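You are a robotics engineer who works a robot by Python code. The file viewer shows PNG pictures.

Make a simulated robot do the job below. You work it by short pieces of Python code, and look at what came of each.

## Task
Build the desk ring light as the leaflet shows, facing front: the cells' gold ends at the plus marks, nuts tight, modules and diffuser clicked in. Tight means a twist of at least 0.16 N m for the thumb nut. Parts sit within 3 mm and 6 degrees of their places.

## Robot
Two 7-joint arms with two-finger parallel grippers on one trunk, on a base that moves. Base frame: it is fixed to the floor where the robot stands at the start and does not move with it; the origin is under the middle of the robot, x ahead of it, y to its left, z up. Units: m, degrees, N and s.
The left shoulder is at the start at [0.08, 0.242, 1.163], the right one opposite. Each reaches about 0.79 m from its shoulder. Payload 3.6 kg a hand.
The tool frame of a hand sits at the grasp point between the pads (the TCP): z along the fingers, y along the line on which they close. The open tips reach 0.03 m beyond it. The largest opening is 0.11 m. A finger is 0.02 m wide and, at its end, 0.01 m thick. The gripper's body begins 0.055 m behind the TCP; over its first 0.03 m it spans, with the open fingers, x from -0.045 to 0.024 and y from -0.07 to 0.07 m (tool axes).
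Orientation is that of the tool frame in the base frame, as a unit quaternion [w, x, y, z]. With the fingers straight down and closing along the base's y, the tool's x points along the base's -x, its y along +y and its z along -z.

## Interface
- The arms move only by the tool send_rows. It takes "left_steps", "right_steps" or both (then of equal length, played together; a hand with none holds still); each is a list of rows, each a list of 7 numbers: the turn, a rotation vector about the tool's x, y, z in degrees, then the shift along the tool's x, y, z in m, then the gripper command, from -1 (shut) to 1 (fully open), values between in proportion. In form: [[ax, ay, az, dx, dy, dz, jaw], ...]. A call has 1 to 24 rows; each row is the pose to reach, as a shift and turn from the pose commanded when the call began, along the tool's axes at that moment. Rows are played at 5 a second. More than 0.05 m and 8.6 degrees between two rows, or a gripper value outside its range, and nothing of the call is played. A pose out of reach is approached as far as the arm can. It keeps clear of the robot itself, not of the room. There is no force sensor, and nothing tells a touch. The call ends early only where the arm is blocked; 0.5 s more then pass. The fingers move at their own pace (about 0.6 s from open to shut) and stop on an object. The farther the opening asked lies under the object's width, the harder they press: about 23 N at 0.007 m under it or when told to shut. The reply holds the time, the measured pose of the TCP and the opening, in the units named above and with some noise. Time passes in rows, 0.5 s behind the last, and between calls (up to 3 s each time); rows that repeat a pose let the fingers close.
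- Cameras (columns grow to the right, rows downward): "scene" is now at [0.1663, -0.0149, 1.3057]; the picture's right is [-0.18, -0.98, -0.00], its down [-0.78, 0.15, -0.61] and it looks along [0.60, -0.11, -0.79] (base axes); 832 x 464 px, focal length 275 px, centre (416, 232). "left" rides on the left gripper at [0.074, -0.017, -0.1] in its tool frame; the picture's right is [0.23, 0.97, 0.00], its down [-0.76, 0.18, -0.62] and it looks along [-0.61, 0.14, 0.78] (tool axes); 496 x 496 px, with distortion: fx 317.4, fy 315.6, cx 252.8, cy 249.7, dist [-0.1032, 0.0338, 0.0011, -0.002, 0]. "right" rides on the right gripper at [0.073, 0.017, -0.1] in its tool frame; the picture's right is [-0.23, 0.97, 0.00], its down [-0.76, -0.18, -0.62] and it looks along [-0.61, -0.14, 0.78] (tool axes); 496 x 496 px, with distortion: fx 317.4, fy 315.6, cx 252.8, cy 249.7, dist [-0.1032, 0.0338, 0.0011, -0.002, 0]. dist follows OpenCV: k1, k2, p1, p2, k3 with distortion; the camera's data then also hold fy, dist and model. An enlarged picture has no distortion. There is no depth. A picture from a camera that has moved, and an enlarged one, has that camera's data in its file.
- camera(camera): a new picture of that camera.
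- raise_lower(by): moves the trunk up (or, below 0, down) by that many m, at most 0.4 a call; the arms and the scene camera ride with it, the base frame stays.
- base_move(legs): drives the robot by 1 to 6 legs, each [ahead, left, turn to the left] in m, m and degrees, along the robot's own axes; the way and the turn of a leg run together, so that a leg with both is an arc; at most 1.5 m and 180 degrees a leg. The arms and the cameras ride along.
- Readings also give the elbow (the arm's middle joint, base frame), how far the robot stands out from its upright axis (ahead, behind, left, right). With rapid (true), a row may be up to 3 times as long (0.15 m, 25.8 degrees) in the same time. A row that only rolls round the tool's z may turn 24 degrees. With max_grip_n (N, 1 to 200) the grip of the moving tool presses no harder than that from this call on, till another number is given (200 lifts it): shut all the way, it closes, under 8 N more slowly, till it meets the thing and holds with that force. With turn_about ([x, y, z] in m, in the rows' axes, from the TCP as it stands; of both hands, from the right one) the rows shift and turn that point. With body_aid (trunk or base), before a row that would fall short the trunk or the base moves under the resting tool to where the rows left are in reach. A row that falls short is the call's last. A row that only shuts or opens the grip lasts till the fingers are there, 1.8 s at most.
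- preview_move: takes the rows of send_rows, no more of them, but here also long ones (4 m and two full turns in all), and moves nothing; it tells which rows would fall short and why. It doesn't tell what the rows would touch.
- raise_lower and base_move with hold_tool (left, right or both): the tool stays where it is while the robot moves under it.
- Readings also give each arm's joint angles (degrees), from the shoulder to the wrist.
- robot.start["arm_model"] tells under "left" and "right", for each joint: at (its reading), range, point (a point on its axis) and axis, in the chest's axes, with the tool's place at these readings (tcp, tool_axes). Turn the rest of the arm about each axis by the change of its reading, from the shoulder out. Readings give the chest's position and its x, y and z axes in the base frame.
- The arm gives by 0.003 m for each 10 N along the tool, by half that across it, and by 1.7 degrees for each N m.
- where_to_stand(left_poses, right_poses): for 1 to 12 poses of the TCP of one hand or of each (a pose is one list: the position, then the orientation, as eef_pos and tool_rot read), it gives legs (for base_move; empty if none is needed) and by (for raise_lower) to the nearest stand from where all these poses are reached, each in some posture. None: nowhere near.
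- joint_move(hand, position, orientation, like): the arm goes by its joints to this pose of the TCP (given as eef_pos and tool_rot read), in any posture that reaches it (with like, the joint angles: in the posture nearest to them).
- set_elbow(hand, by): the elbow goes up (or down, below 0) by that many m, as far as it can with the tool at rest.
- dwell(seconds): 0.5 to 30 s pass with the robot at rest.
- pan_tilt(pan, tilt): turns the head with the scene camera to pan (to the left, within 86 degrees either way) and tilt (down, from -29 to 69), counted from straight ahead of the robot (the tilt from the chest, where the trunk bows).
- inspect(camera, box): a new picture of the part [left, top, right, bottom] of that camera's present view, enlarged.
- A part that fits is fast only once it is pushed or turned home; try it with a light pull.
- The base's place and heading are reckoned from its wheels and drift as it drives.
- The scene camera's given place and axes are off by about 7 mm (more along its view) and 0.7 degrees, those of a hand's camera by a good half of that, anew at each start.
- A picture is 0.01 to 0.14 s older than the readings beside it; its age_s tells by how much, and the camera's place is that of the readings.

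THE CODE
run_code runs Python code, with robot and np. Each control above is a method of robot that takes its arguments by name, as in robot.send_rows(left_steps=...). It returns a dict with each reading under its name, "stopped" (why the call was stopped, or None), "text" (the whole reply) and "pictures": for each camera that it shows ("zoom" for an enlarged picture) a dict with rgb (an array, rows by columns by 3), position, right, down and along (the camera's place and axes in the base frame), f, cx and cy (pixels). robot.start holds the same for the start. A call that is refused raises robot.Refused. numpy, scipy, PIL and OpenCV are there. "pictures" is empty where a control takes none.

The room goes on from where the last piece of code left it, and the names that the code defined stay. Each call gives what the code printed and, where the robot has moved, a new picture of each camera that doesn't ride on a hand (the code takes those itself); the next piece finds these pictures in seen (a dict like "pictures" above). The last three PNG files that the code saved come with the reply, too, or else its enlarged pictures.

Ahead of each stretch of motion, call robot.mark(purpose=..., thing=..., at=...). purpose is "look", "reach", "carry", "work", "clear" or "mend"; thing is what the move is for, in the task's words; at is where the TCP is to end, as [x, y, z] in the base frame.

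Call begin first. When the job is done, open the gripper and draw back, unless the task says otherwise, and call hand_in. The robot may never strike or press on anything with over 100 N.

Request:
begin()

```text
The code runs in /workdir/runs/start0.
t: 0.0
left_eef_pos: [0.4751, -0.0183, 1.1633]
left_tool_rot: [-0.001, -0.001, 1.0, 0.0]
left_opening: 0.11
left_joint angles: [130.9, 5.1, -98.2, 75.9, -96.1, 113.8, -148.1]
left_elbow: [0.35, 0.2395, 1.3208]
right_eef_pos: [0.3076, -0.3615, 1.143]
right_tool_rot: [0.0, 0.0, 1.0, 0.001]
right_opening: 0.1098
right_joint angles: [26.3, 142.6, -7.6, 129.7, 163.8, -84.3, 43.2]
right_elbow: [0.0371, -0.433, 1.406]
trunk travel left (down, up): [-0.28, 0.484]
robot x, y, heading: [0.0001, 0.0001, 0.0]
stands out: [0.531, 0.27, 0.306, 0.508]
chest position: [0.0602, -0.0009, 1.1657]
chest axes: [[0.986, 0.0, -0.1669], [0.0, 1.0, 0.0002], [0.1669, -0.0002, 0.986]]
head pan, tilt: [-10.6, 52.3]
at 0 s; pictures: scene
```

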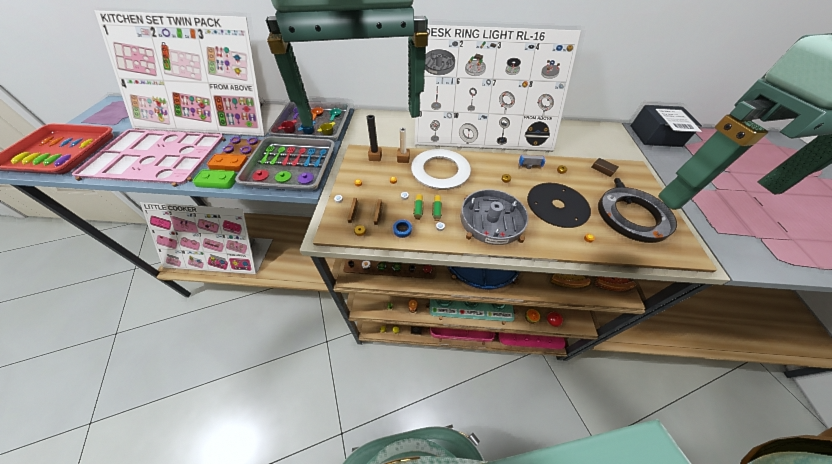

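```python
print(robot.start.keys())
from PIL import Image
r=robot.inspect(camera="scene", box=[410,20,590,160])
p=r['pictures']['zoom']; print(p['rgb'].shape, {k:v for k,v in p.items() if k!='rgb'})
Image.fromarray(p['rgb']).save('leaf.png')
r=robot.inspect(camera="scene", box=[310,100,520,260])
Image.fromarray(r['pictures']['zoom']['rgb']).save('a.png')
r=robot.inspect(camera="scene", box=[490,130,720,280])
Image.fromarray(r['pictures']['zoom']['rgb']).save('b.png')
print(r['text'])
print(robot.start['arm_model'])
```

```text
dict_keys(['stopped', 'text', 't', 'left_eef_pos', 'left_tool_rot', 'left_opening', 'left_joint angles', 'left_elbow', 'right_eef_pos', 'right_tool_rot', 'right_opening', 'right_joint angles', 'right_elbow', 'trunk travel left (down, up)', 'robot x, y, heading', 'stands out', 'chest position', 'chest axes', 'head pan, tilt', 'pictures', 'arm_model'])
(464, 832, 3) {'position': array([ 0.1663, -0.0149,  1.3057]), 'right': array([-1.841e-01, -9.829e-01, -1.000e-04]), 'down': array([-0.7781,  0.1457, -0.611 ]), 'along': array([ 0.6006, -0.1124, -0.7916]), 'f': 910.3, 'cx': 137.6, 'cy': 702.6, 'age_s': 0.036}
3.09 times; it has an f, cx and cy of its own
{'left': {'at': [130.88, 5.14, -98.25, 75.89, -96.09, 113.76, -148.14], 'range': [[-66.0, 170.0], [-23.0, 147.0], [-147.0, 147.0], [2.0, 144.0], [-164.0, 164.0], [-164.0, 164.0], [-172.0, 172.0]], 'point': [[0.0194, 0.1739, 0.0002], [0.0194, 0.2419, 0.0002], [0.0899, 0.2503, 0.0612], [0.259, 0.2412, 0.2022], [0.3104, 0.1646, 0.2312], [0.3769, -0.0183, 0.2528], [0.3861, -0.0183, 0.1986]], 'axis': [[0.0, -1.0, 0.0002], [-0.6549, 0.0001, 0.7557], [-0.7527, -0.0897, -0.6522], [0.6384, 0.1427, -0.7564], [-0.3396, 0.9341, -0.1104], [0.3662, 0.7359, 0.5695], [-0.1674, 0.0, 0.9859]], 'slides': [False, False,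 False, False, False, False, False], 'tcp': [0.4087, -0.0183, 0.0655], 'tool_axes': [[-0.9859, -0.0011, -0.1674], [-0.001, 1.0, -0.0002], [0.1674, 0.0, -0.9859]]}, 'right': {'at': [26.33, 142.56, -7.61, 129.69, 163.83, -84.28, 43.22], 'range': [[-66.0, 170.0], [-23.0, 147.0], [-147.0, 147.0], [2.0, 144.0], [-164.0, 164.0], [-164.0, 164.0], [-172.0, 172.0]], 'point': [[0.0194, -0.1735, 0.0002], [0.0194, -0.2415, 0.0002], [-0.0136, -0.2984, 0.0668], [-0.0636, -0.4342, 0.233], [0.0319, -0.4215, 0.24], [0.2153, -0.3613, 0.2065], [0.2244, -0.3613, 0.1522]], 'axis': [[0.0, -1.0, 0.0002], [-0.896, 0.0, -0.444], [-0.3525, -0.6079, 0.7115], [-0.1489, 0.7871, 0.5986], [0.9361, 0.3073, -0.1712], [0.6689, -0.6298, -0.3948], [0.1665, 0.0008, -0.986]], 'slides': [False, False, False, False, False, False, False], 'tcp': [0.2469, -0.3612, 0.0191], 'tool_axes': [[-0.986, -0.0013, -0.1665], [-0.0014, 1.0, 0.0006], [0.1665, 0.0008, -0.986]]}}
at 0 s; pictures: leaf.png, a.png, b.png
```

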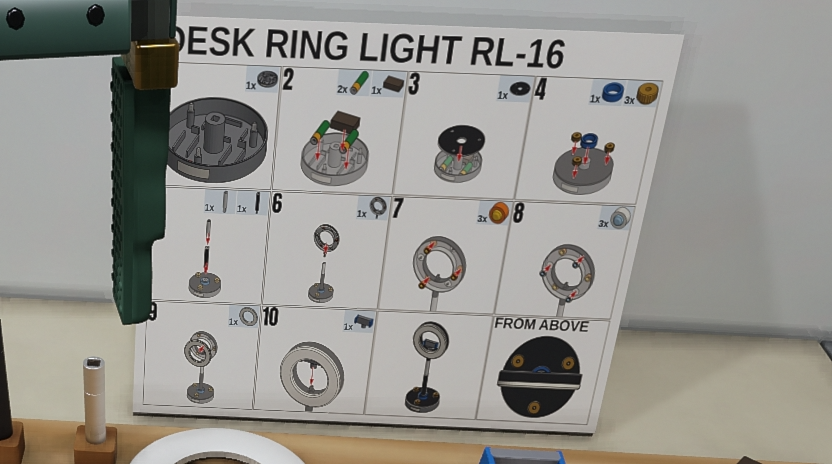

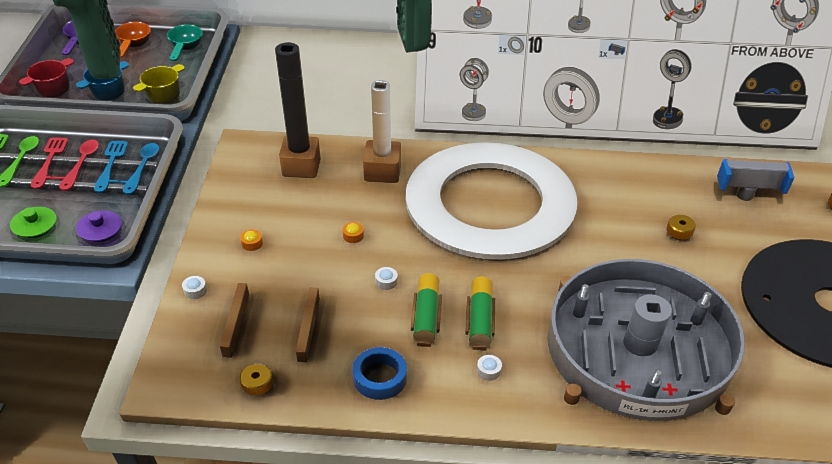

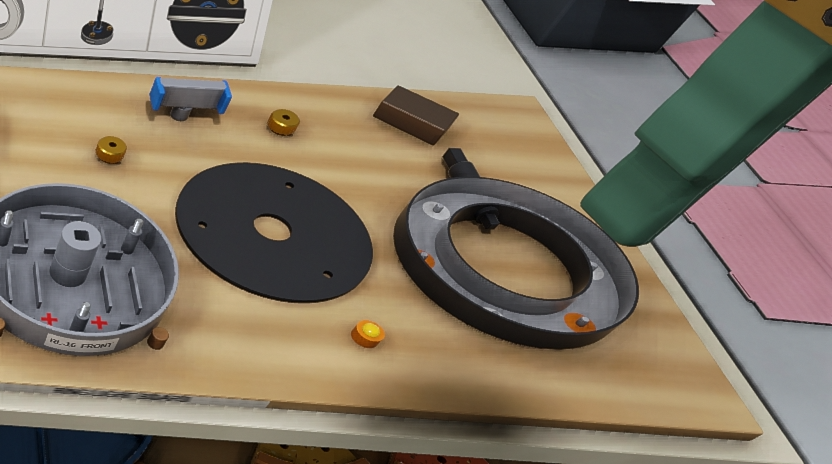

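```python
def Z(cam,box,name=None):
    r=robot.inspect(camera=cam, box=box)
    p=r['pictures']['zoom']
    if name: Image.fromarray(p['rgb']).save(name)
    return p
Z('scene',[420,38,500,86],'l1.png')
Z('scene',[494,38,580,86],'l2.png')
Z('scene',[415,74,500,120],'l3.png')
```

```text
at 0 s; pictures: l1.png, l2.png, l3.png
```

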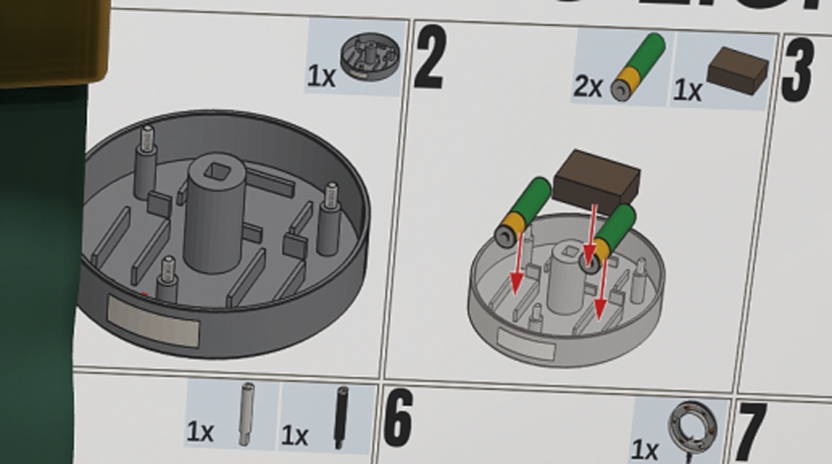

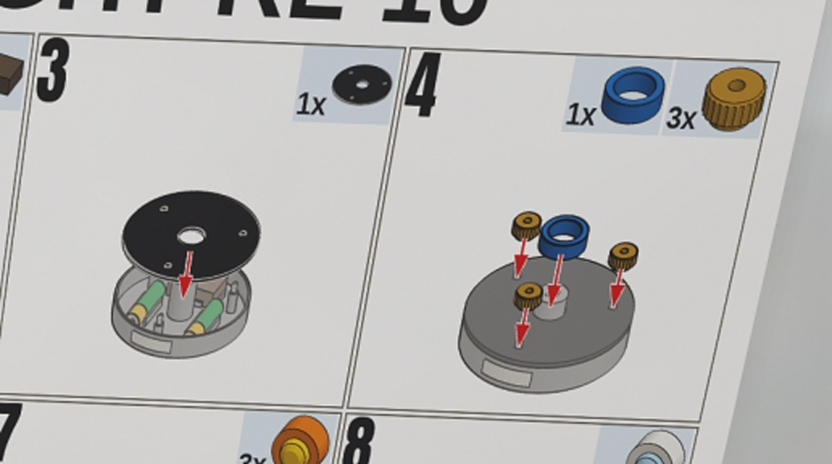

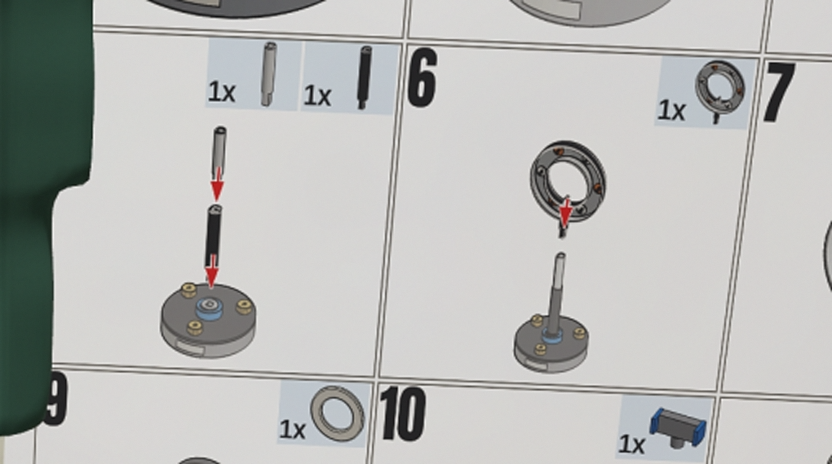

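```python
Z('scene',[488,76,574,122],'l4.png')
Z('scene',[412,108,494,152],'l5.png')
Z('scene',[484,110,568,155],'l6.png')
```

```text
at 0 s; pictures: l4.png, l5.png, l6.png
```

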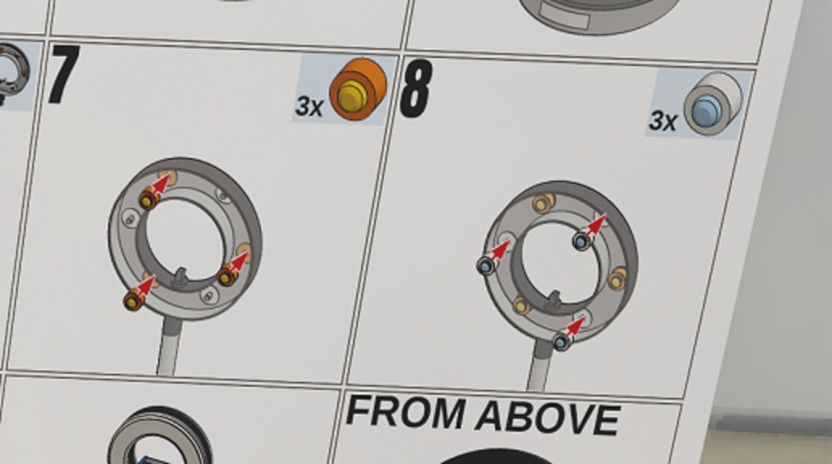

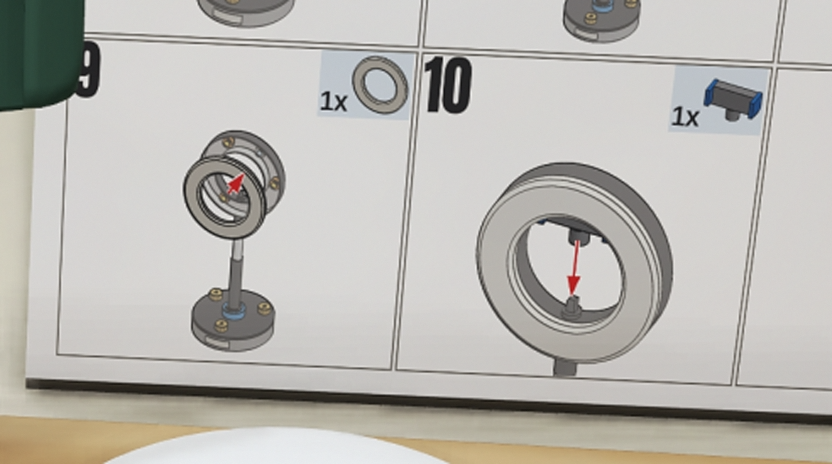

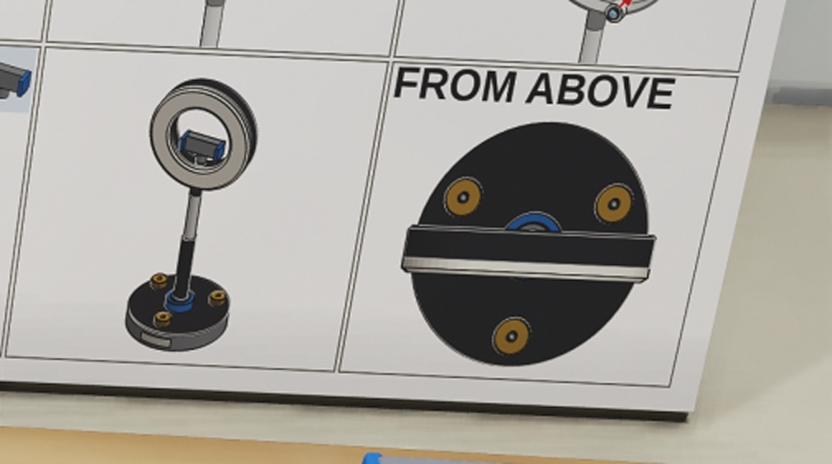

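```python
Z('scene',[440,180,550,250],'p1.png')
Z('scene',[585,165,695,250],'p2.png')
Z('scene',[325,170,455,245],'p3.png')
```

```text
at 0 s; pictures: p1.png, p2.png, p3.png
```

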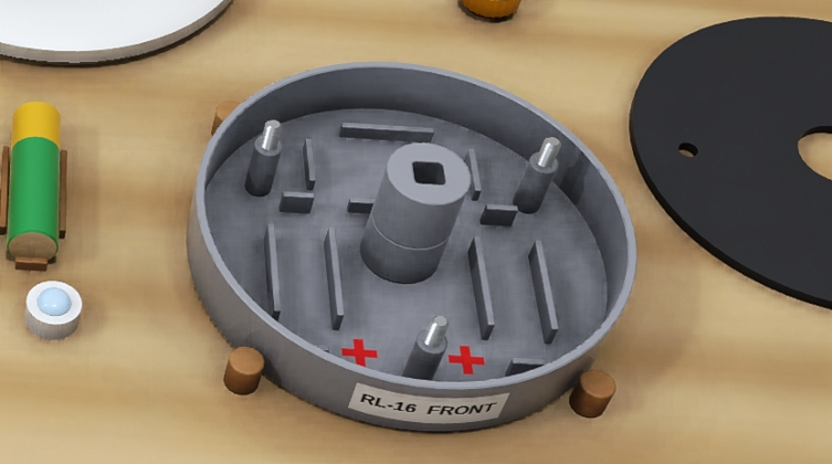

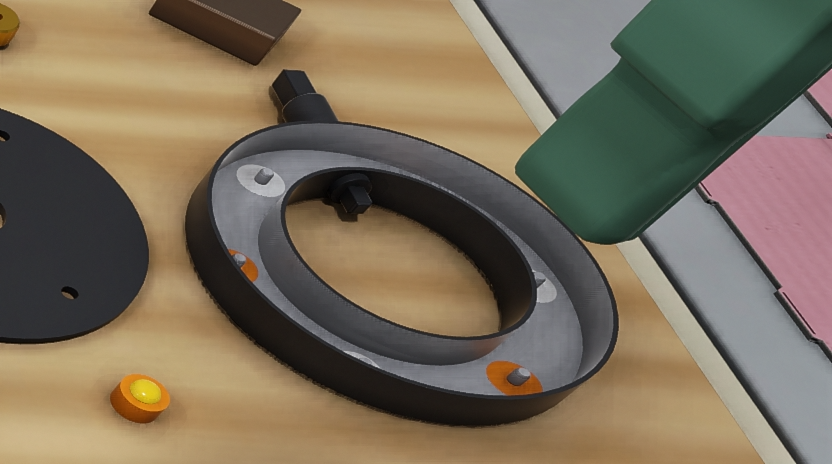

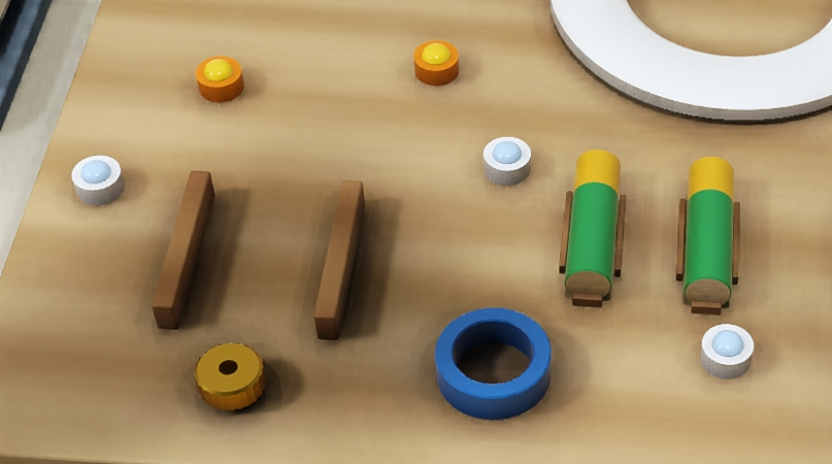

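```python
Z('scene',[350,105,480,195],'p4.png')
Z('scene',[495,140,630,230],'p5.png')
a=robot.camera(camera='left')['pictures']['left']; b=robot.camera(camera='right')['pictures']['right']
Image.fromarray(np.hstack([a['rgb'],b['rgb']])).save('h.png')
print({k:v for k,v in a.items() if k!='rgb'})
print({k:v for k,v in b.items() if k!='rgb'})
```

```text
{'position': array([ 0.4014, -0.0371,  1.2629]), 'right': array([-0.2279,  0.9737,  0.0012]), 'down': array([0.7623, 0.1777, 0.6224]), 'along': array([ 0.6058,  0.1428, -0.7827]), 'f': 317.4, 'cx': 252.8, 'cy': 249.7, 'fy': 315.6, 'dist': array([-0.1032,  0.0338,  0.0011, -0.002 ,  0.    ]), 'model': 'radial', 'age_s': 0.026}
{'position': array([ 0.2338, -0.3453,  1.2428]), 'right': array([0.2271, 0.9738, 0.0015]), 'down': array([ 0.7616, -0.1785,  0.623 ]), 'along': array([ 0.607 , -0.1403, -0.7822]), 'f': 317.4, 'cx': 252.8, 'cy': 249.7, 'fy': 315.6, 'dist': array([-0.1032,  0.0338,  0.0011, -0.002 ,  0.    ]), 'model': 'radial', 'age_s': 0.028}
at 0 s; pictures: p4.png, p5.png, h.png
```

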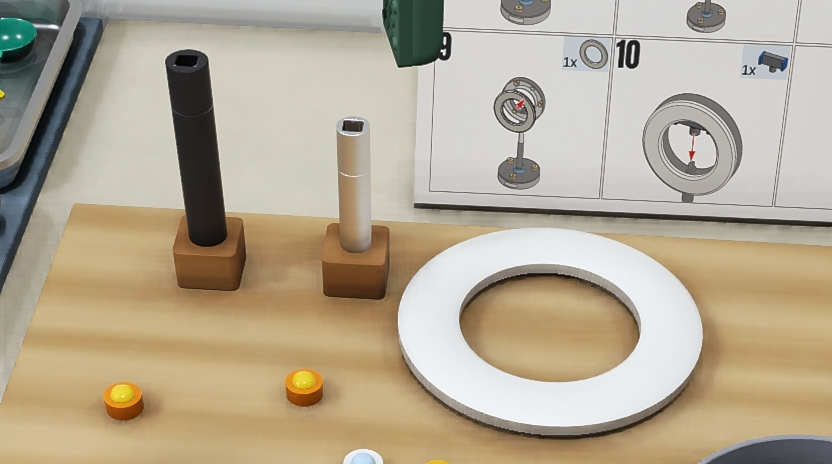

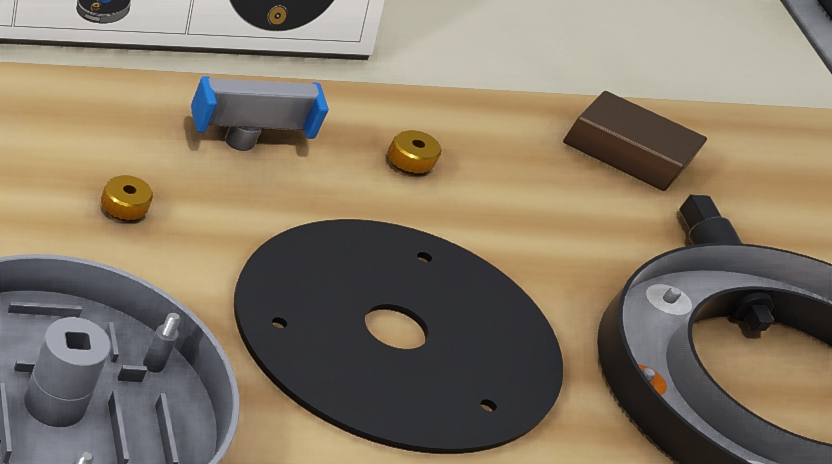

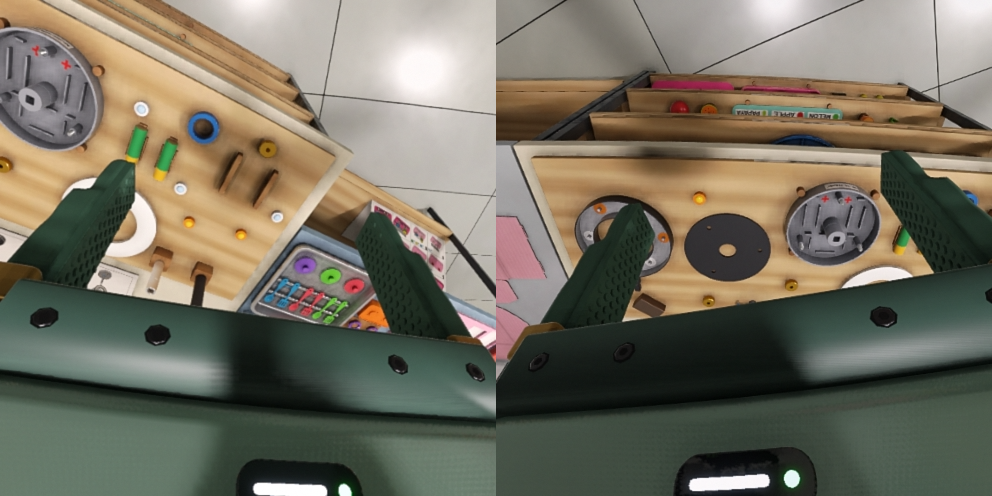

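```python
import cv2, pickle
from scipy.spatial.transform import Rotation as Rot
from scipy.optimize import least_squares
np.set_printoptions(precision=4, suppress=True)
PIC={}
def Z(cam,box,name=None):
    r=robot.inspect(camera=cam, box=[int(b) for b in box])
    p=r['pictures']['zoom']; p['cam']=cam
    p['R']={k:v for k,v in r.items() if k not in('pictures','text')}
    if name:
        Image.fromarray(p['rgb']).save(name+'.png'); PIC[name]=p
    return p
def C(cam,name=None):
    r=robot.camera(camera=cam); p=r['pictures'][cam]; p['cam']=cam
    p['R']={k:v for k,v in r.items() if k not in('pictures','text')}
    if name:
        Image.fromarray(p['rgb']).save(name+'.png'); PIC[name]=p
    return p
def Rc(p):
    M=np.array([p['right'],p['down'],p['along']]).T
    u,s,vt=np.linalg.svd(M); return u@vt
def Kof(p): return np.array([[p['f'],0,p['cx']],[0,p.get('fy',p['f']),p['cy']],[0,0,1.]])
def ray(p,uv):
    if 'dist' in p:
        n=cv2.undistortPointsIter(np.array([[uv]],float),Kof(p),np.array(p['dist'],float),None,None,(3,50,1e-9))[0,0]
    else: n=[(uv[0]-p['cx'])/p['f'],(uv[1]-p['cy'])/p.get('fy',p['f'])]
    d=Rc(p)@np.array([n[0],n[1],1.]); return np.array(p['position'],float),d/np.linalg.norm(d)
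def onz(p,uv,z):
    o,d=ray(p,uv); return o+d*(z-o[2])/d[2]
def proj(p,X):
    X=np.atleast_2d(np.array(X,float)); q=(X-p['position'])@Rc(p)
    if 'dist' in p:
        uv=cv2.projectPoints(q,np.zeros(3),np.zeros(3),Kof(p),np.array(p['dist'],float))[0][:,0]
    else: uv=np.c_[q[:,0]/q[:,2]*p['f']+p['cx'],q[:,1]/q[:,2]*p.get('fy',p['f'])+p['cy']]
    return uv
def tri(obs):
    A=np.zeros((3,3));b=np.zeros(3);rs=[]
    for p,uv in obs:
        o,d=ray(p,uv);M=np.eye(3)-np.outer(d,d);A+=M;b+=M@o;rs.append((o,M))
    X=np.linalg.solve(A,b); return X,[round(float(np.linalg.norm(M@(X-o)))*1000,1) for o,M in rs]
p=Z('left',[0,10,140,160],'L0'); print(p['rgb'].shape,{k:v for k,v in p.items() if k not in('rgb','R')})
p=Z('right',[270,165,400,295],'R0')
p=Z('scene',[440,180,550,250],'S0')
```

```text
(496, 496, 3) {'position': array([ 0.4014, -0.0371,  1.2629]), 'right': array([-0.2279,  0.9737,  0.0012]), 'down': array([0.7623, 0.1777, 0.6224]), 'along': array([ 0.6058,  0.1428, -0.7827]), 'f': 928.5, 'cx': 810.5, 'cy': 765.4, 'age_s': 0.026, 'cam': 'left'}
at 0 s; pictures: L0.png, R0.png, S0.png
```

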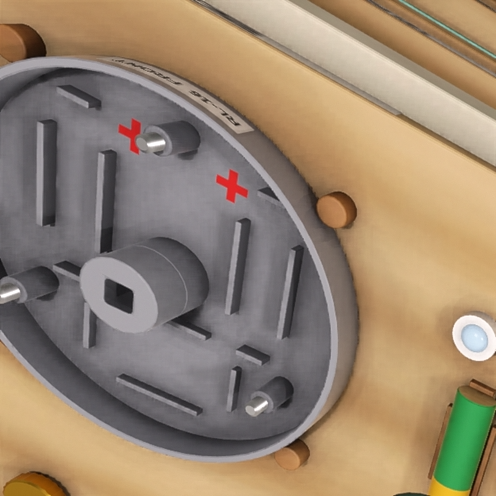

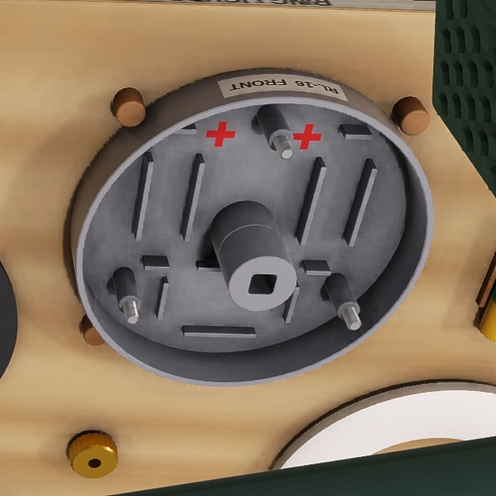

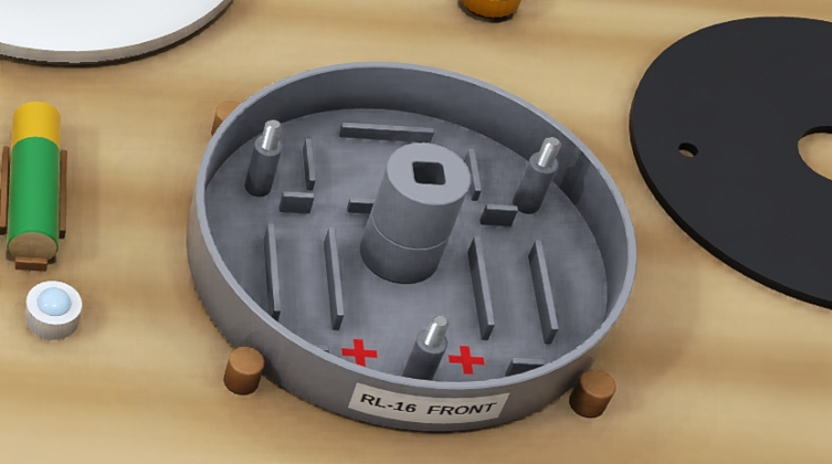

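```python
L0,R0,S0=PIC['L0'],PIC['R0'],PIC['S0']
F={'plusL':[(S0,(359,353)),(L0,(232,186)),(R0,(307,136))],
'plusR':[(S0,(466,360)),(L0,(133,135)),(R0,(220,133))],
'sq':[(S0,(428,172.5)),(L0,(118.5,294.5)),(R0,(262.5,284))],
'studF':[(S0,(439,321)),(L0,(142,144)),(R0,(287,154))],
'studL':[(S0,(272.5,125)),(L0,(251,409)),(R0,(354,324))],
'studR':[(S0,(551.5,142)),(R0,(133,318))],
'pegFL':[(S0,(245,361)),(L0,(334,211)),(R0,(413,116))],
'pegFR':[(S0,(598,383)),(R0,(130,110))],
}
for k,v in F.items():
    print(k,tri(v), tri(v[1:])if len(v)>2 else '')
```

```text
plusL (array([ 0.5054, -0.2483,  0.8151]), [8.3, 7.6, 1.8]) (array([ 0.5017, -0.2518,  0.822 ]), [2.3, 2.3])
plusR (array([ 0.4958, -0.2834,  0.8154]), [8.8, 7.9, 2.1]) (array([ 0.4921, -0.2866,  0.8226]), [2.6, 2.6])
sq (array([ 0.5452, -0.2776,  0.8569]), [8.0, 7.0, 1.9]) (array([ 0.5412, -0.2807,  0.8625]), [2.0, 2.0])
studF (array([ 0.4914, -0.2633,  0.847 ]), [8.1, 7.4, 1.7]) (array([ 0.488 , -0.2666,  0.8534]), [2.3, 2.3])
studL (array([ 0.5853, -0.2381,  0.846 ]), [8.3, 7.2, 2.0]) (array([ 0.5807, -0.2417,  0.8516]), [2.0, 2.0])
studR (array([ 0.5718, -0.3323,  0.831 ]), [1.2, 1.2]) 
pegFL (array([ 0.5042, -0.2068,  0.8198]), [8.3, 7.4, 2.8]) (array([ 0.5004, -0.2109,  0.8253]), [2.7, 2.7])
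pegFR (array([ 0.4821, -0.3188,  0.8064]), [2.1, 2.1])
at 0 s; pictures: none, as the robot has not moved
```

```python
Z('left',[115,85,235,205],'L1')
Z('left',[190,120,350,280],'L2')
Z('scene',[310,165,455,250],'S1')
```

```text
at 0 s; pictures: L1.png, L2.png, S1.png
```

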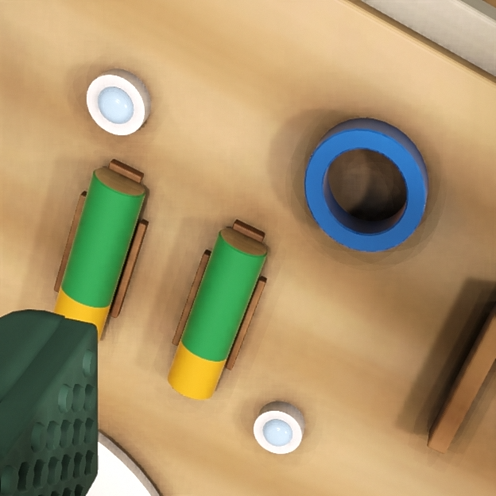

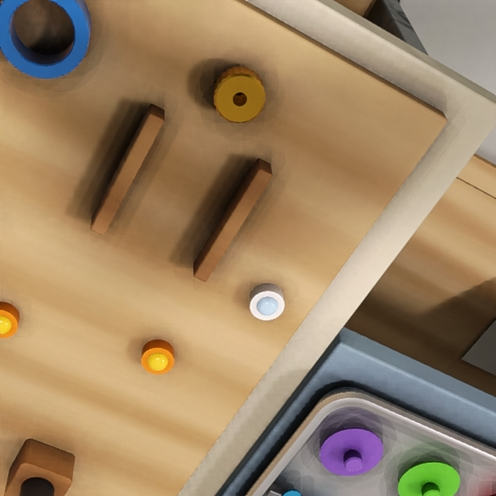

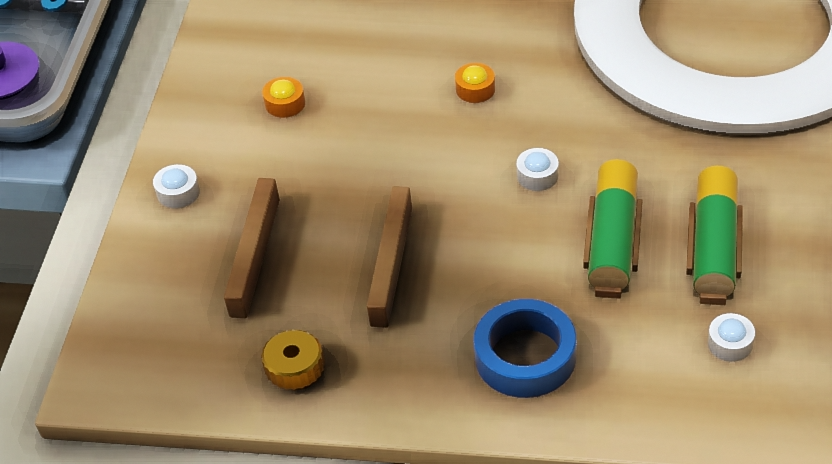

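```python
Z('right',[175,180,295,320],'R1')
Z('right',[60,180,200,330],'R2')
Z('scene',[495,140,630,245],'S2')
```

```text
at 0 s; pictures: R1.png, R2.png, S2.png
```

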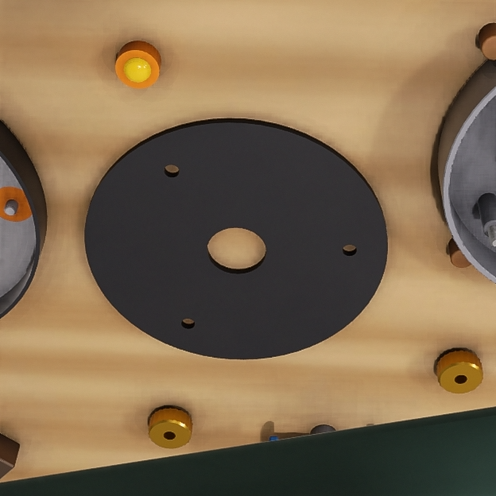

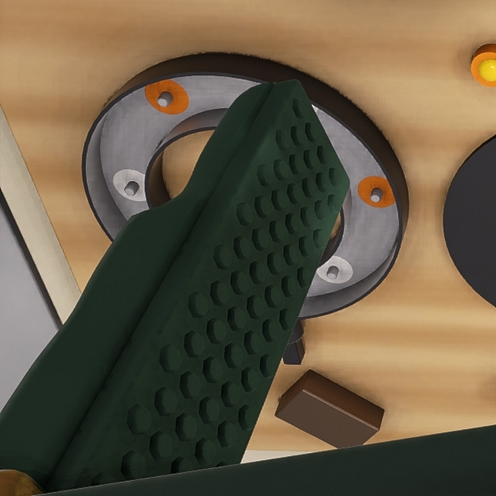

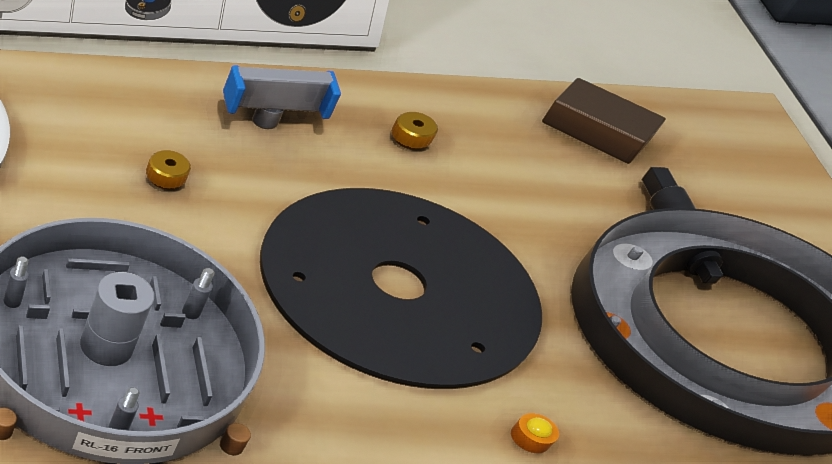

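```python
OBS=[]
def ob(pic,**kw):
    global OBS
    for k,v in kw.items():
        OBS=[o for o in OBS if not(o[0]==pic and o[1]==k)]
        if v is not None: OBS.append((pic,k,np.array(v,float)))
ob('S0',plusL=(359,353),plusR=(466,360),sq=(428,172.5),studF=(439,321),studL=(272.5,125),studR=(551.5,142),pegFL=(245,361),pegFR=(598,383),w1=(53.5,303))
ob('L0',plusL=(232,186),plusR=(133,135),sq=(118.5,294.5),studF=(142,144),studL=(251,409),pegFL=(334,211),w1=(474,339))
ob('R0',plusL=(307,136),plusR=(220,133),sq=(262.5,284),studF=(287,154),studL=(354,324),studR=(133,318),pegFL=(413,116),pegFR=(130,110),n2=(94.5,463))
ob('S1',w1=(732,332),w2=(537.5,164),w3=(175,181),o1=(475,77),o2=(283.5,92),n1=(291,351.5),blue=(525,337),bcFL=(37,425),railA=(259,178),railB=(394,186))
ob('L1',w1=(115.5,104.5),w2=(277.5,432),blue=(365.5,190))
ob('L2',w3=(267,305),o2=(158,361),n1=(239.5,99),bcFL=(446,116))
ob('S2',n2=(170.5,163),n3=(418,123.5),cH1=(299,276.5),cH2=(423,220),cH3=(478,347.5),cC=(399,280),o3=(537,429),wtA=(558,101),wtB=(641,139),wtC=(665,119),rp1=(638,252))
ob('R1',n2=(460.5,379),n3=(169.5,435.5),cH1=(349.5,250),cH2=(188.5,323.5),cH3=(171.5,171),cC=(236.5,250.5),o3=(137,69))
ob('R2',rp1=(331,274))
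CAL={c:np.zeros(6) for c in('scene','left','right')}
def cp(p,cal=None):
    if isinstance(p,str): p=PIC[p]
    c=(cal or CAL)[p['cam']]; R=Rc(p); q=dict(p)
    q['position']=np.array(p['position'])+R@c[:3]
    R2=R@Rot.from_rotvec(c[3:]).as_matrix()
    q['right'],q['down'],q['along']=R2.T
    return q
PTS={}
LEVEL=[['plusL','plusR'],['studF','studL','studR'],['pegFL','pegFR'],['n1','n2','n3'],['w1','w2','w3','o1','o2','o3'],['cH1','cH2','cH3','cC']]
def BA(verbose=True):
    from collections import Counter
    cnt=Counter(o[1] for o in OBS); names=[n for n in cnt if cnt[n]>1]; obs=[o for o in OBS if o[1] in names]
    x0=np.concatenate([CAL[c] for c in CAL]+[tri([(cp(o[0]),o[2]) for o in obs if o[1]==n])[0] for n in names])
    idx={n:i for i,n in enumerate(names)}
    pics=sorted(set(o[0] for o in obs))
    def res(x):
        cal={c:x[6*i:6*i+6] for i,c in enumerate(CAL)}; X=x[18:].reshape(-1,3); r=[]
        P={n:cp(n,cal) for n in pics}
        for pic,n,uv in obs:
            p=P[pic]; d=np.linalg.norm(X[idx[n]]-p['position'])
            sig=np.hypot(1.2,p['f']*np.hypot(0.0003/d,0.0006))
            r.extend((proj(p,X[idx[n]])[0]-uv)/sig)
        for c in cal:
            s=(0.005,0.008) if c=='scene' else (0.003,0.005)
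            r.extend(cal[c][:3]/s[0]); r.extend(cal[c][3:]/s[1])
        for L in LEVEL:
            z=[X[idx[n]][2] for n in L if n in idx]
            if len(z)>1: r.extend((np.array(z)-np.mean(z))/0.0004)
        return np.array(r)
    s=least_squares(res,x0,loss='soft_l1',x_scale=0.001)
    for i,c in enumerate(CAL): CAL[c]=s.x[6*i:6*i+6].copy()
    for n in names: PTS[n]=s.x[18+3*idx[n]:21+3*idx[n]].copy()
    cov=np.linalg.inv(s.jac.T@s.jac); sd=np.sqrt(np.diag(cov))
    for i,c in enumerate(CAL): print(c,(CAL[c][:3]*1000).round(1),np.degrees(CAL[c][3:]).round(2),'sd',(sd[6*i:6*i+3]*1000).round(1),np.degrees(sd[6*i+3:6*i+6]).round(2))
    r=s.fun[:2*len(obs)].reshape(-1,2)
    print('rms',np.sqrt((r**2).mean()).round(2),'bad',[(o[0],o[1],rr.round(1)) for o,rr in zip(obs,r) if np.abs(rr).max()>2.5])
    if verbose:
        for n in names: print(n,PTS[n],(sd[18+3*idx[n]:21+3*idx[n]]*1000).round(1))
BA()
```

```text
scene [ 3.4 -0.5  2.4] [-0.1   0.77 -0.29] sd [3.9 3.2 3.1] [0.24 0.29 0.23]
left [ 2.1 -0.  -0.3] [-0.1   0.2   0.41] sd [3.2 2.6 2.4] [0.27 0.3  0.3 ]
right [-0.4  0.4 -0. ] [-0.06  0.04 -0.02] sd [2.9 2.5 2.4] [0.24 0.26 0.23]
rms 0.36 bad []
plusL [ 0.5031 -0.2501  0.8172] [4.  3.  6.6]
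plusR [ 0.4935 -0.2852  0.8172] [3.9 3.2 6.6]
sq [ 0.5427 -0.2794  0.8585] [4.3 3.1 6.1]
studF [ 0.4893 -0.2652  0.8484] [3.7 3.  6.2]
studL [ 0.5823 -0.24    0.8482] [4.8 3.  6.2]
studR [ 0.5572 -0.3332  0.8483] [4.6 3.5 6.2]
pegFL [ 0.5019 -0.2087  0.8224] [3.9 2.9 6.5]
pegFR [ 0.472  -0.3207  0.8226] [3.7 3.4 6.5]
w1 [ 0.5401 -0.1531  0.8195] [4.4 2.9 6.8]
n2 [ 0.6651 -0.3632  0.825 ] [6.4 4.  7. ]
w2 [ 0.6509 -0.0896  0.8195] [5.9 3.4 6.8]
w3 [0.6686 0.072  0.8195] [6.3 5.  6.8]
o2 [0.719  0.0208 0.8195] [7.1 4.5 6.8]
n1 [0.5578 0.0269 0.8249] [4.7 4.3 7. ]
blue [ 0.5468 -0.0671  0.8267] [4.5 3.4 6.9]
bcFL [0.5485 0.1298 0.812 ] [4.8 5.6 7.3]
n3 [ 0.6726 -0.5281  0.8249] [6.9 6.  7. ]
cH1 [ 0.5723 -0.4041  0.816 ] [5.2 4.3 7. ]
cH2 [ 0.6016 -0.4961  0.8159] [5.8 5.5 7. ]
cH3 [ 0.5069 -0.4754  0.8159] [4.5 5.1 7. ]
cC [ 0.56   -0.4584  0.8159] [5.1 5.  7. ]
o3 [ 0.45   -0.4725  0.8195] [3.8 5.  6.8]
rp1 [ 0.5539 -0.6016  0.8186] [6.1 7.6 8. ]
at 0 s; pictures: none, as the robot has not moved
```

```python
from PIL import ImageDraw
def fitcirc(P):
    P=np.array(P)[:,:2]; A=np.c_[2*P,np.ones(len(P))]; s=np.linalg.lstsq(A,(P**2).sum(1),rcond=None)[0]
    r=np.sqrt(s[2]+s[0]**2+s[1]**2); return s[:2],round(r,4),((np.linalg.norm(P-s[:2],axis=1)-r)*1000).round(1)
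def oz(pic,uv,z): return onz(cp(pic),uv,z)
def circ(pic,uvs,z): return fitcirc([oz(pic,u,z) for u in uvs])
print('cover',circ('R1',[(85,238),(388,243),(243,358),(230,122),(130,155),(340,318)],0.816))
print('hole',circ('R1',[(207.5,251),(266,250),(236,227.5),(237,273)],0.816))
print('small hole',np.linalg.norm(oz('R1',(342,250),.816)-oz('R1',(357,250),.816)))
for z in (0.835,0.84,0.845):
    print('rim',z,circ('S0',[(380,62),(197,190),(636,262),(460,388),(250,300),(560,125)],z),circ('R0',[(76,265),(433,212),(290,97),(220,386)],z))
print('post',circ('S0',[(386,170),(470,178),(424,142),(432,206)],0.8585),circ('R0',[(229,288),(297,280),(263,256),(263,311)],0.8585))
print('sqhole',[oz('S0',u,0.8585) for u in[(412,161),(440,162),(445,184),(416,183)]])
print('blue',circ('L1',[(305,190),(426,190),(365,129),(366,251)],0.8267),circ('L1',[(325,190),(406,190),(365,149),(366,232)],0.8267))
print('nut',circ('L2',[(214,99),(265,99),(239,123)],0.825))
print('module',circ('L1',[(86,104),(145,104),(116,134),(116,75)],0.819))
def TT(X): 
    a=np.radians(-15.1); d=np.array(X)-[0.5429,-0.2794,0]; return np.array([d[0]*np.cos(a)+d[1]*np.sin(a),-d[0]*np.sin(a)+d[1]*np.cos(a),d[2]])
for n in PTS: print(n,TT(PTS[n]))
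Z('scene',[520,175,600,235],'cov')
Z('scene',[515,148,555,176],'clamp')
Z('scene',[462,185,527,228],'basez')
```

```text
cover (array([ 0.5587, -0.4588]), np.float64(0.0734), array([ 0.3,  2. ,  1.7,  0.2, -0.9, -3.4]))
hole (array([ 0.56  , -0.4584]), np.float64(0.0145), array([ 0.,  0., -0., -0.]))
small hole 0.007420080341459242
rim 0.835 (array([ 0.5451, -0.2816]), np.float64(0.0745), array([ 0.3,  0.6,  0.2,  0.6, -1.1, -0.5])) (array([ 0.5453, -0.279 ]), np.float64(0.0749), array([ 0.1,  0.1, -0.1, -0. ]))
rim 0.84 (array([ 0.5411, -0.2788]), np.float64(0.0737), array([ 0.3,  0.6,  0.2,  0.6, -1.1, -0.5])) (array([ 0.5415, -0.2799]), np.float64(0.074), array([ 0.1,  0.1, -0.1, -0. ]))
rim 0.845 (array([ 0.537, -0.276]), np.float64(0.0729), array([ 0.3,  0.6,  0.2,  0.6, -1.1, -0.5])) (array([ 0.5377, -0.2807]), np.float64(0.0731), array([ 0.1,  0.1, -0.1, -0. ]))
post (array([ 0.5421, -0.2792]), np.float64(0.0143), array([-0.4, -0.4,  0.4,  0.4])) (array([ 0.5432, -0.2793]), np.float64(0.014), array([-0.3, -0.3,  0.3,  0.3]))
sqhole [array([ 0.5485, -0.276 ,  0.8585]), array([ 0.5464, -0.2851,  0.8585]), array([ 0.5366, -0.2831,  0.8585]), array([ 0.5387, -0.2737,  0.8585])]
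blue (array([ 0.5474, -0.0668]), np.float64(0.0208), array([ 0.1,  0.1, -0.1, -0.1])) (array([ 0.5473, -0.0668]), np.float64(0.014), array([-0., -0.,  0.,  0.]))
nut (array([0.5577, 0.0269]), np.float64(0.012), array([ 0., -0., -0.]))
module (array([ 0.5402, -0.1531]), np.float64(0.0097), array([ 0.2,  0.2, -0.2, -0.2]))
plusL [-0.0461  0.0179  0.8172]
plusR [-0.0462 -0.0185  0.8172]
sq [-0.0002 -0.0001  0.8585]
studF [-0.0555 -0.0003  0.8484]
studL [0.0278 0.0483 0.8482]
studR [ 0.0278 -0.0482  0.8483]
pegFL [-0.058   0.0576  0.8224]
pegFR [-0.0578 -0.0583  0.8226]
w1 [-0.0356  0.1213  0.8195]
n2 [ 0.1398 -0.0491  0.825 ]
w2 [0.0548 0.2114 0.8195]
w3 [0.0299 0.372  0.8195]
o2 [0.0918 0.3358 0.8195]
n1 [-0.0654  0.2997  0.8249]
blue [-0.0515  0.206   0.8267]
bcFL [-0.1012  0.3966  0.812 ]
n3 [ 0.19   -0.2063  0.8249]
cH1 [ 0.0609 -0.1127  0.816 ]
cH2 [ 0.1131 -0.1939  0.8159]
cH3 [ 0.0163 -0.1986  0.8159]
cC [ 0.0631 -0.1684  0.8159]
o3 [-0.0394 -0.2107  0.8195]
rp1 [ 0.0945 -0.3082  0.8186]
at 0 s; pictures: cov.png, clamp.png, basez.png
```

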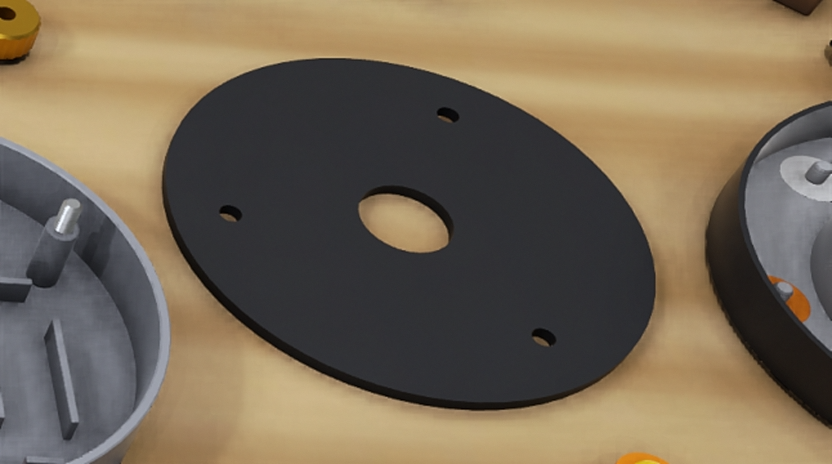

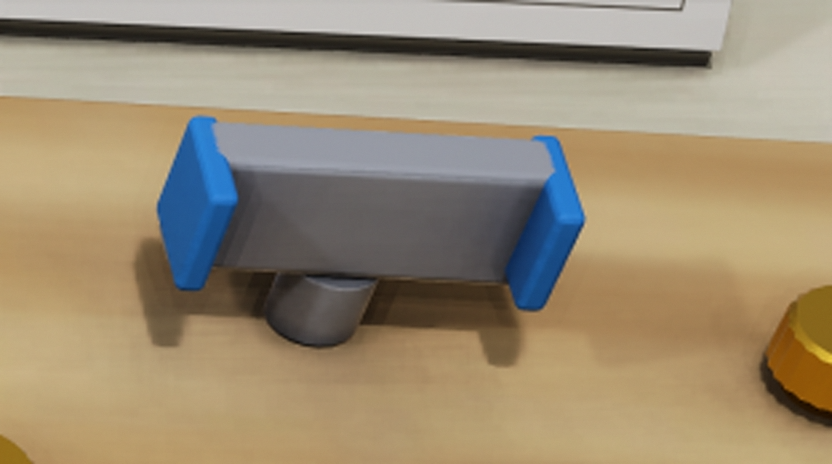

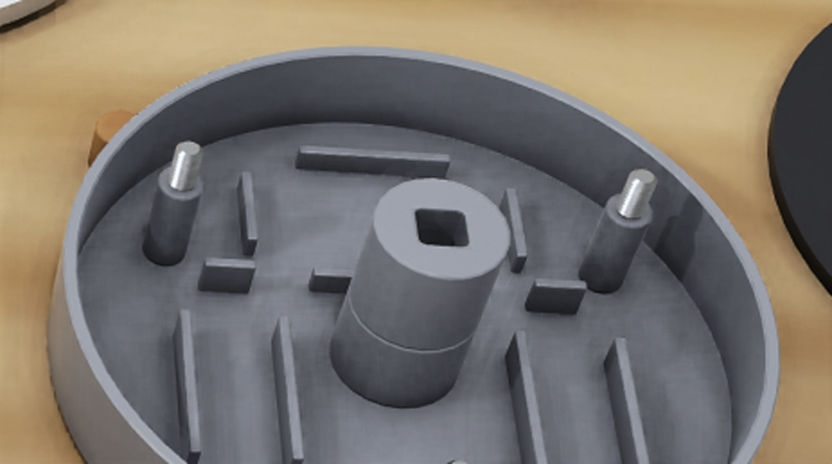

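```python
Z('scene',[250,0,450,140],'fingL')
Z('scene',[640,20,832,220],'fingR')
Z('left',[40,130,496,400],'fingLL')
```

```text
at 0 s; pictures: fingL.png, fingR.png, fingLL.png
```

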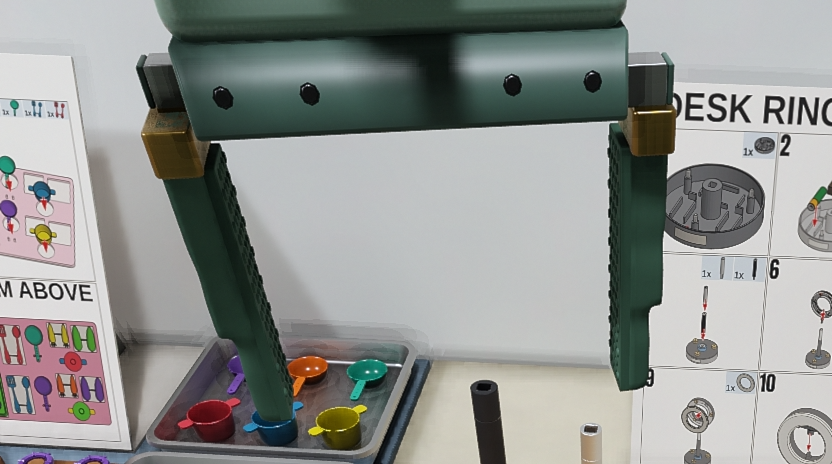

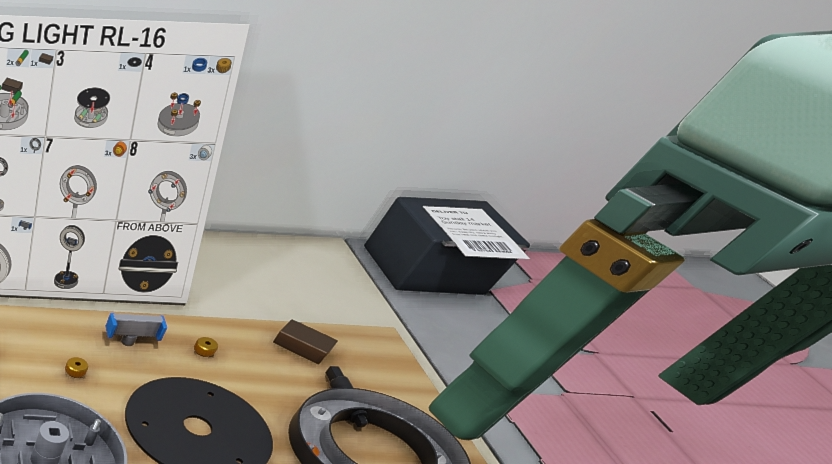

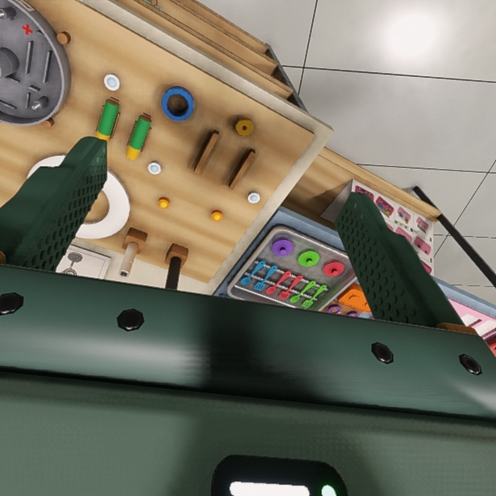

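```python
def q2R(q): return Rot.from_quat([q[1],q[2],q[3],q[0]]).as_matrix()
def R2q(R):
    q=Rot.from_matrix(R).as_quat(); return [q[3],q[0],q[1],q[2]]
def tool(p,h):
    if isinstance(p,str): p=PIC[p]
    r=p['R']; return np.array(r[h+'_eef_pos']),q2R(r[h+'_tool_rot'])
def onplane(p,uv,P0,n):
    o,d=ray(p,uv); return o+d*((P0-o)@n)/(d@n)
print(PIC['fingL']['R'].keys())
P,R=np.array(robot.start['left_eef_pos']),q2R(robot.start['left_tool_rot'])
for uv in[(619,390),(648,387),(649,310),(661,303),(663,155),(622,125),(674,108),(674,55),(628,122),(197,139)]:
    X=onplane(cp('fingL'),uv,P+R[:,0]*0.01,R[:,0]); print(uv,(X-P)@R)
def draw(pic,segs=(),pts=(),name='ov',col=(255,0,0),scale=1):
    p=cp(pic); im=Image.fromarray(p['rgb'])
    if scale!=1: im=im.resize((im.width*scale,im.height*scale),Image.BICUBIC)
    d=ImageDraw.Draw(im)
    for s in segs:
        u=(proj(p,s)+0.5)*scale-0.5; d.line([tuple(x) for x in u],fill=col,width=1)
    for X in pts:
        u=(proj(p,X)[0]+0.5)*scale-0.5; d.line([u[0]-5,u[1],u[0]+5,u[1]],fill=col); d.line([u[0],u[1]-5,u[0],u[1]+5],fill=col)
    if name: im.save(name+'.png')
    return im
def fingsegs(P,R,w):
    S=[]
    for s in(1,-1):
        y0,y1=s*w/2,s*(w/2+0.01)
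        for L in ([(.01,y0,0),(.01,y0,.03),(-.01,y0,.03),(-.01,y0,0)],[(.01,y1,0),(.01,y1,.03),(.01,y0,.03)]):
            S.append(P+np.array(L)@R.T)
    return S
Z('left',[70,130,170,230],'fa');Z('left',[330,180,430,280],'fb')
a=draw('fa',fingsegs(P,R,0.11),name=None);b=draw('fb',fingsegs(P,R,0.11),name=None)
Image.fromarray(np.hstack([a,b])).save('ov1.png')
P2,R2=np.array(robot.start['right_eef_pos']),q2R(robot.start['right_tool_rot'])
Z('right',[80,180,180,280],'fc');Z('right',[360,130,460,230],'fd')
a=draw('fc',fingsegs(P2,R2,0.11),name=None);b=draw('fd',fingsegs(P2,R2,0.11),name=None)
Image.fromarray(np.hstack([a,b])).save('ov2.png')
draw('fingL',fingsegs(P,R,0.11),name='ov3')
```

```text
dict_keys(['stopped', '3.32 times; it has an f, cx and cy of its own'])
(619, 390) [ 0.01   -0.0541  0.0327]
(648, 387) [ 0.01   -0.0645  0.0326]
(649, 310) [ 0.01   -0.0642  0.0055]
(661, 303) [ 0.01   -0.0682  0.0035]
(663, 155) [ 0.01   -0.0672 -0.0392]
(622, 125) [ 0.01   -0.055  -0.0473]
(674, 108) [ 0.01   -0.0699 -0.0507]
(674, 55) [ 0.01   -0.0694 -0.0629]
(628, 122) [ 0.01   -0.0567 -0.0479]
(197, 139) [ 0.01    0.0602 -0.0493]
at 0 s; pictures: fd.png, ov2.png, ov3.png
```

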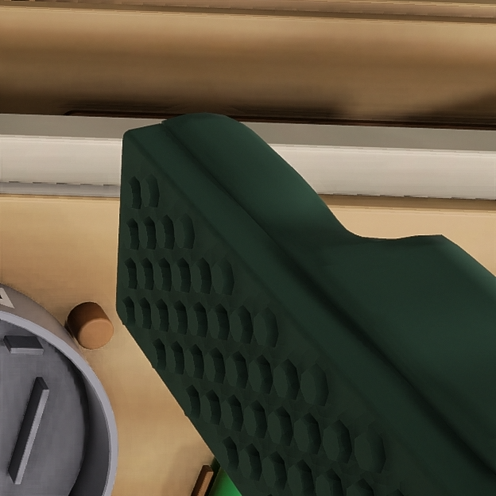

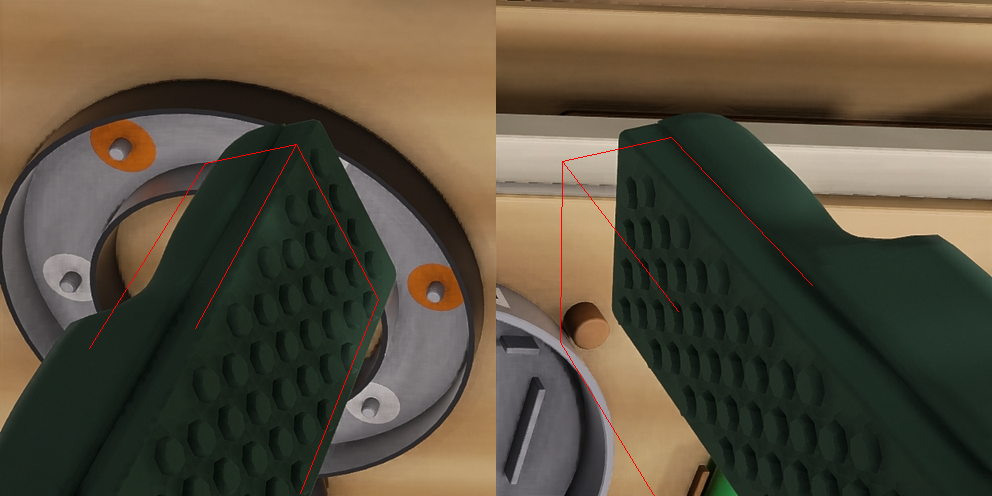

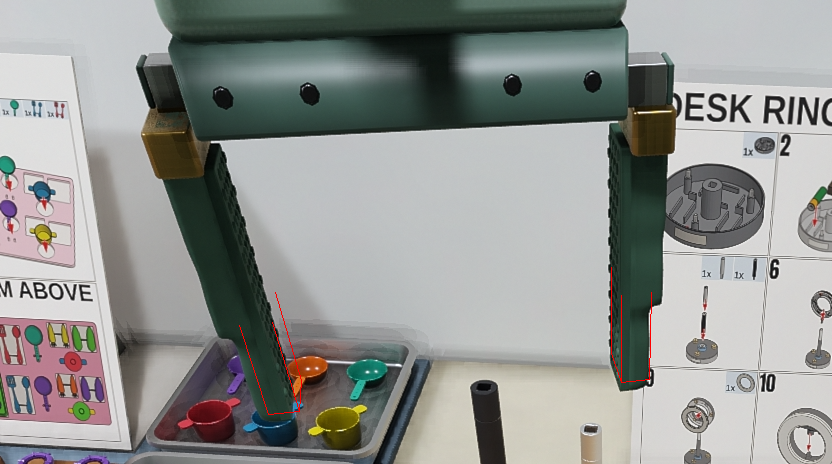

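```python
Image.fromarray(np.hstack([PIC['fa']['rgb'],PIC['fb']['rgb']])).save('ov1.png')
Image.fromarray(np.hstack([PIC['fc']['rgb'],PIC['fd']['rgb']])).save('ov2.png')
print(robot.camera(camera='left')['text'])
```

```text
taken
at 0 s; pictures: ov1.png, ov2.png
```

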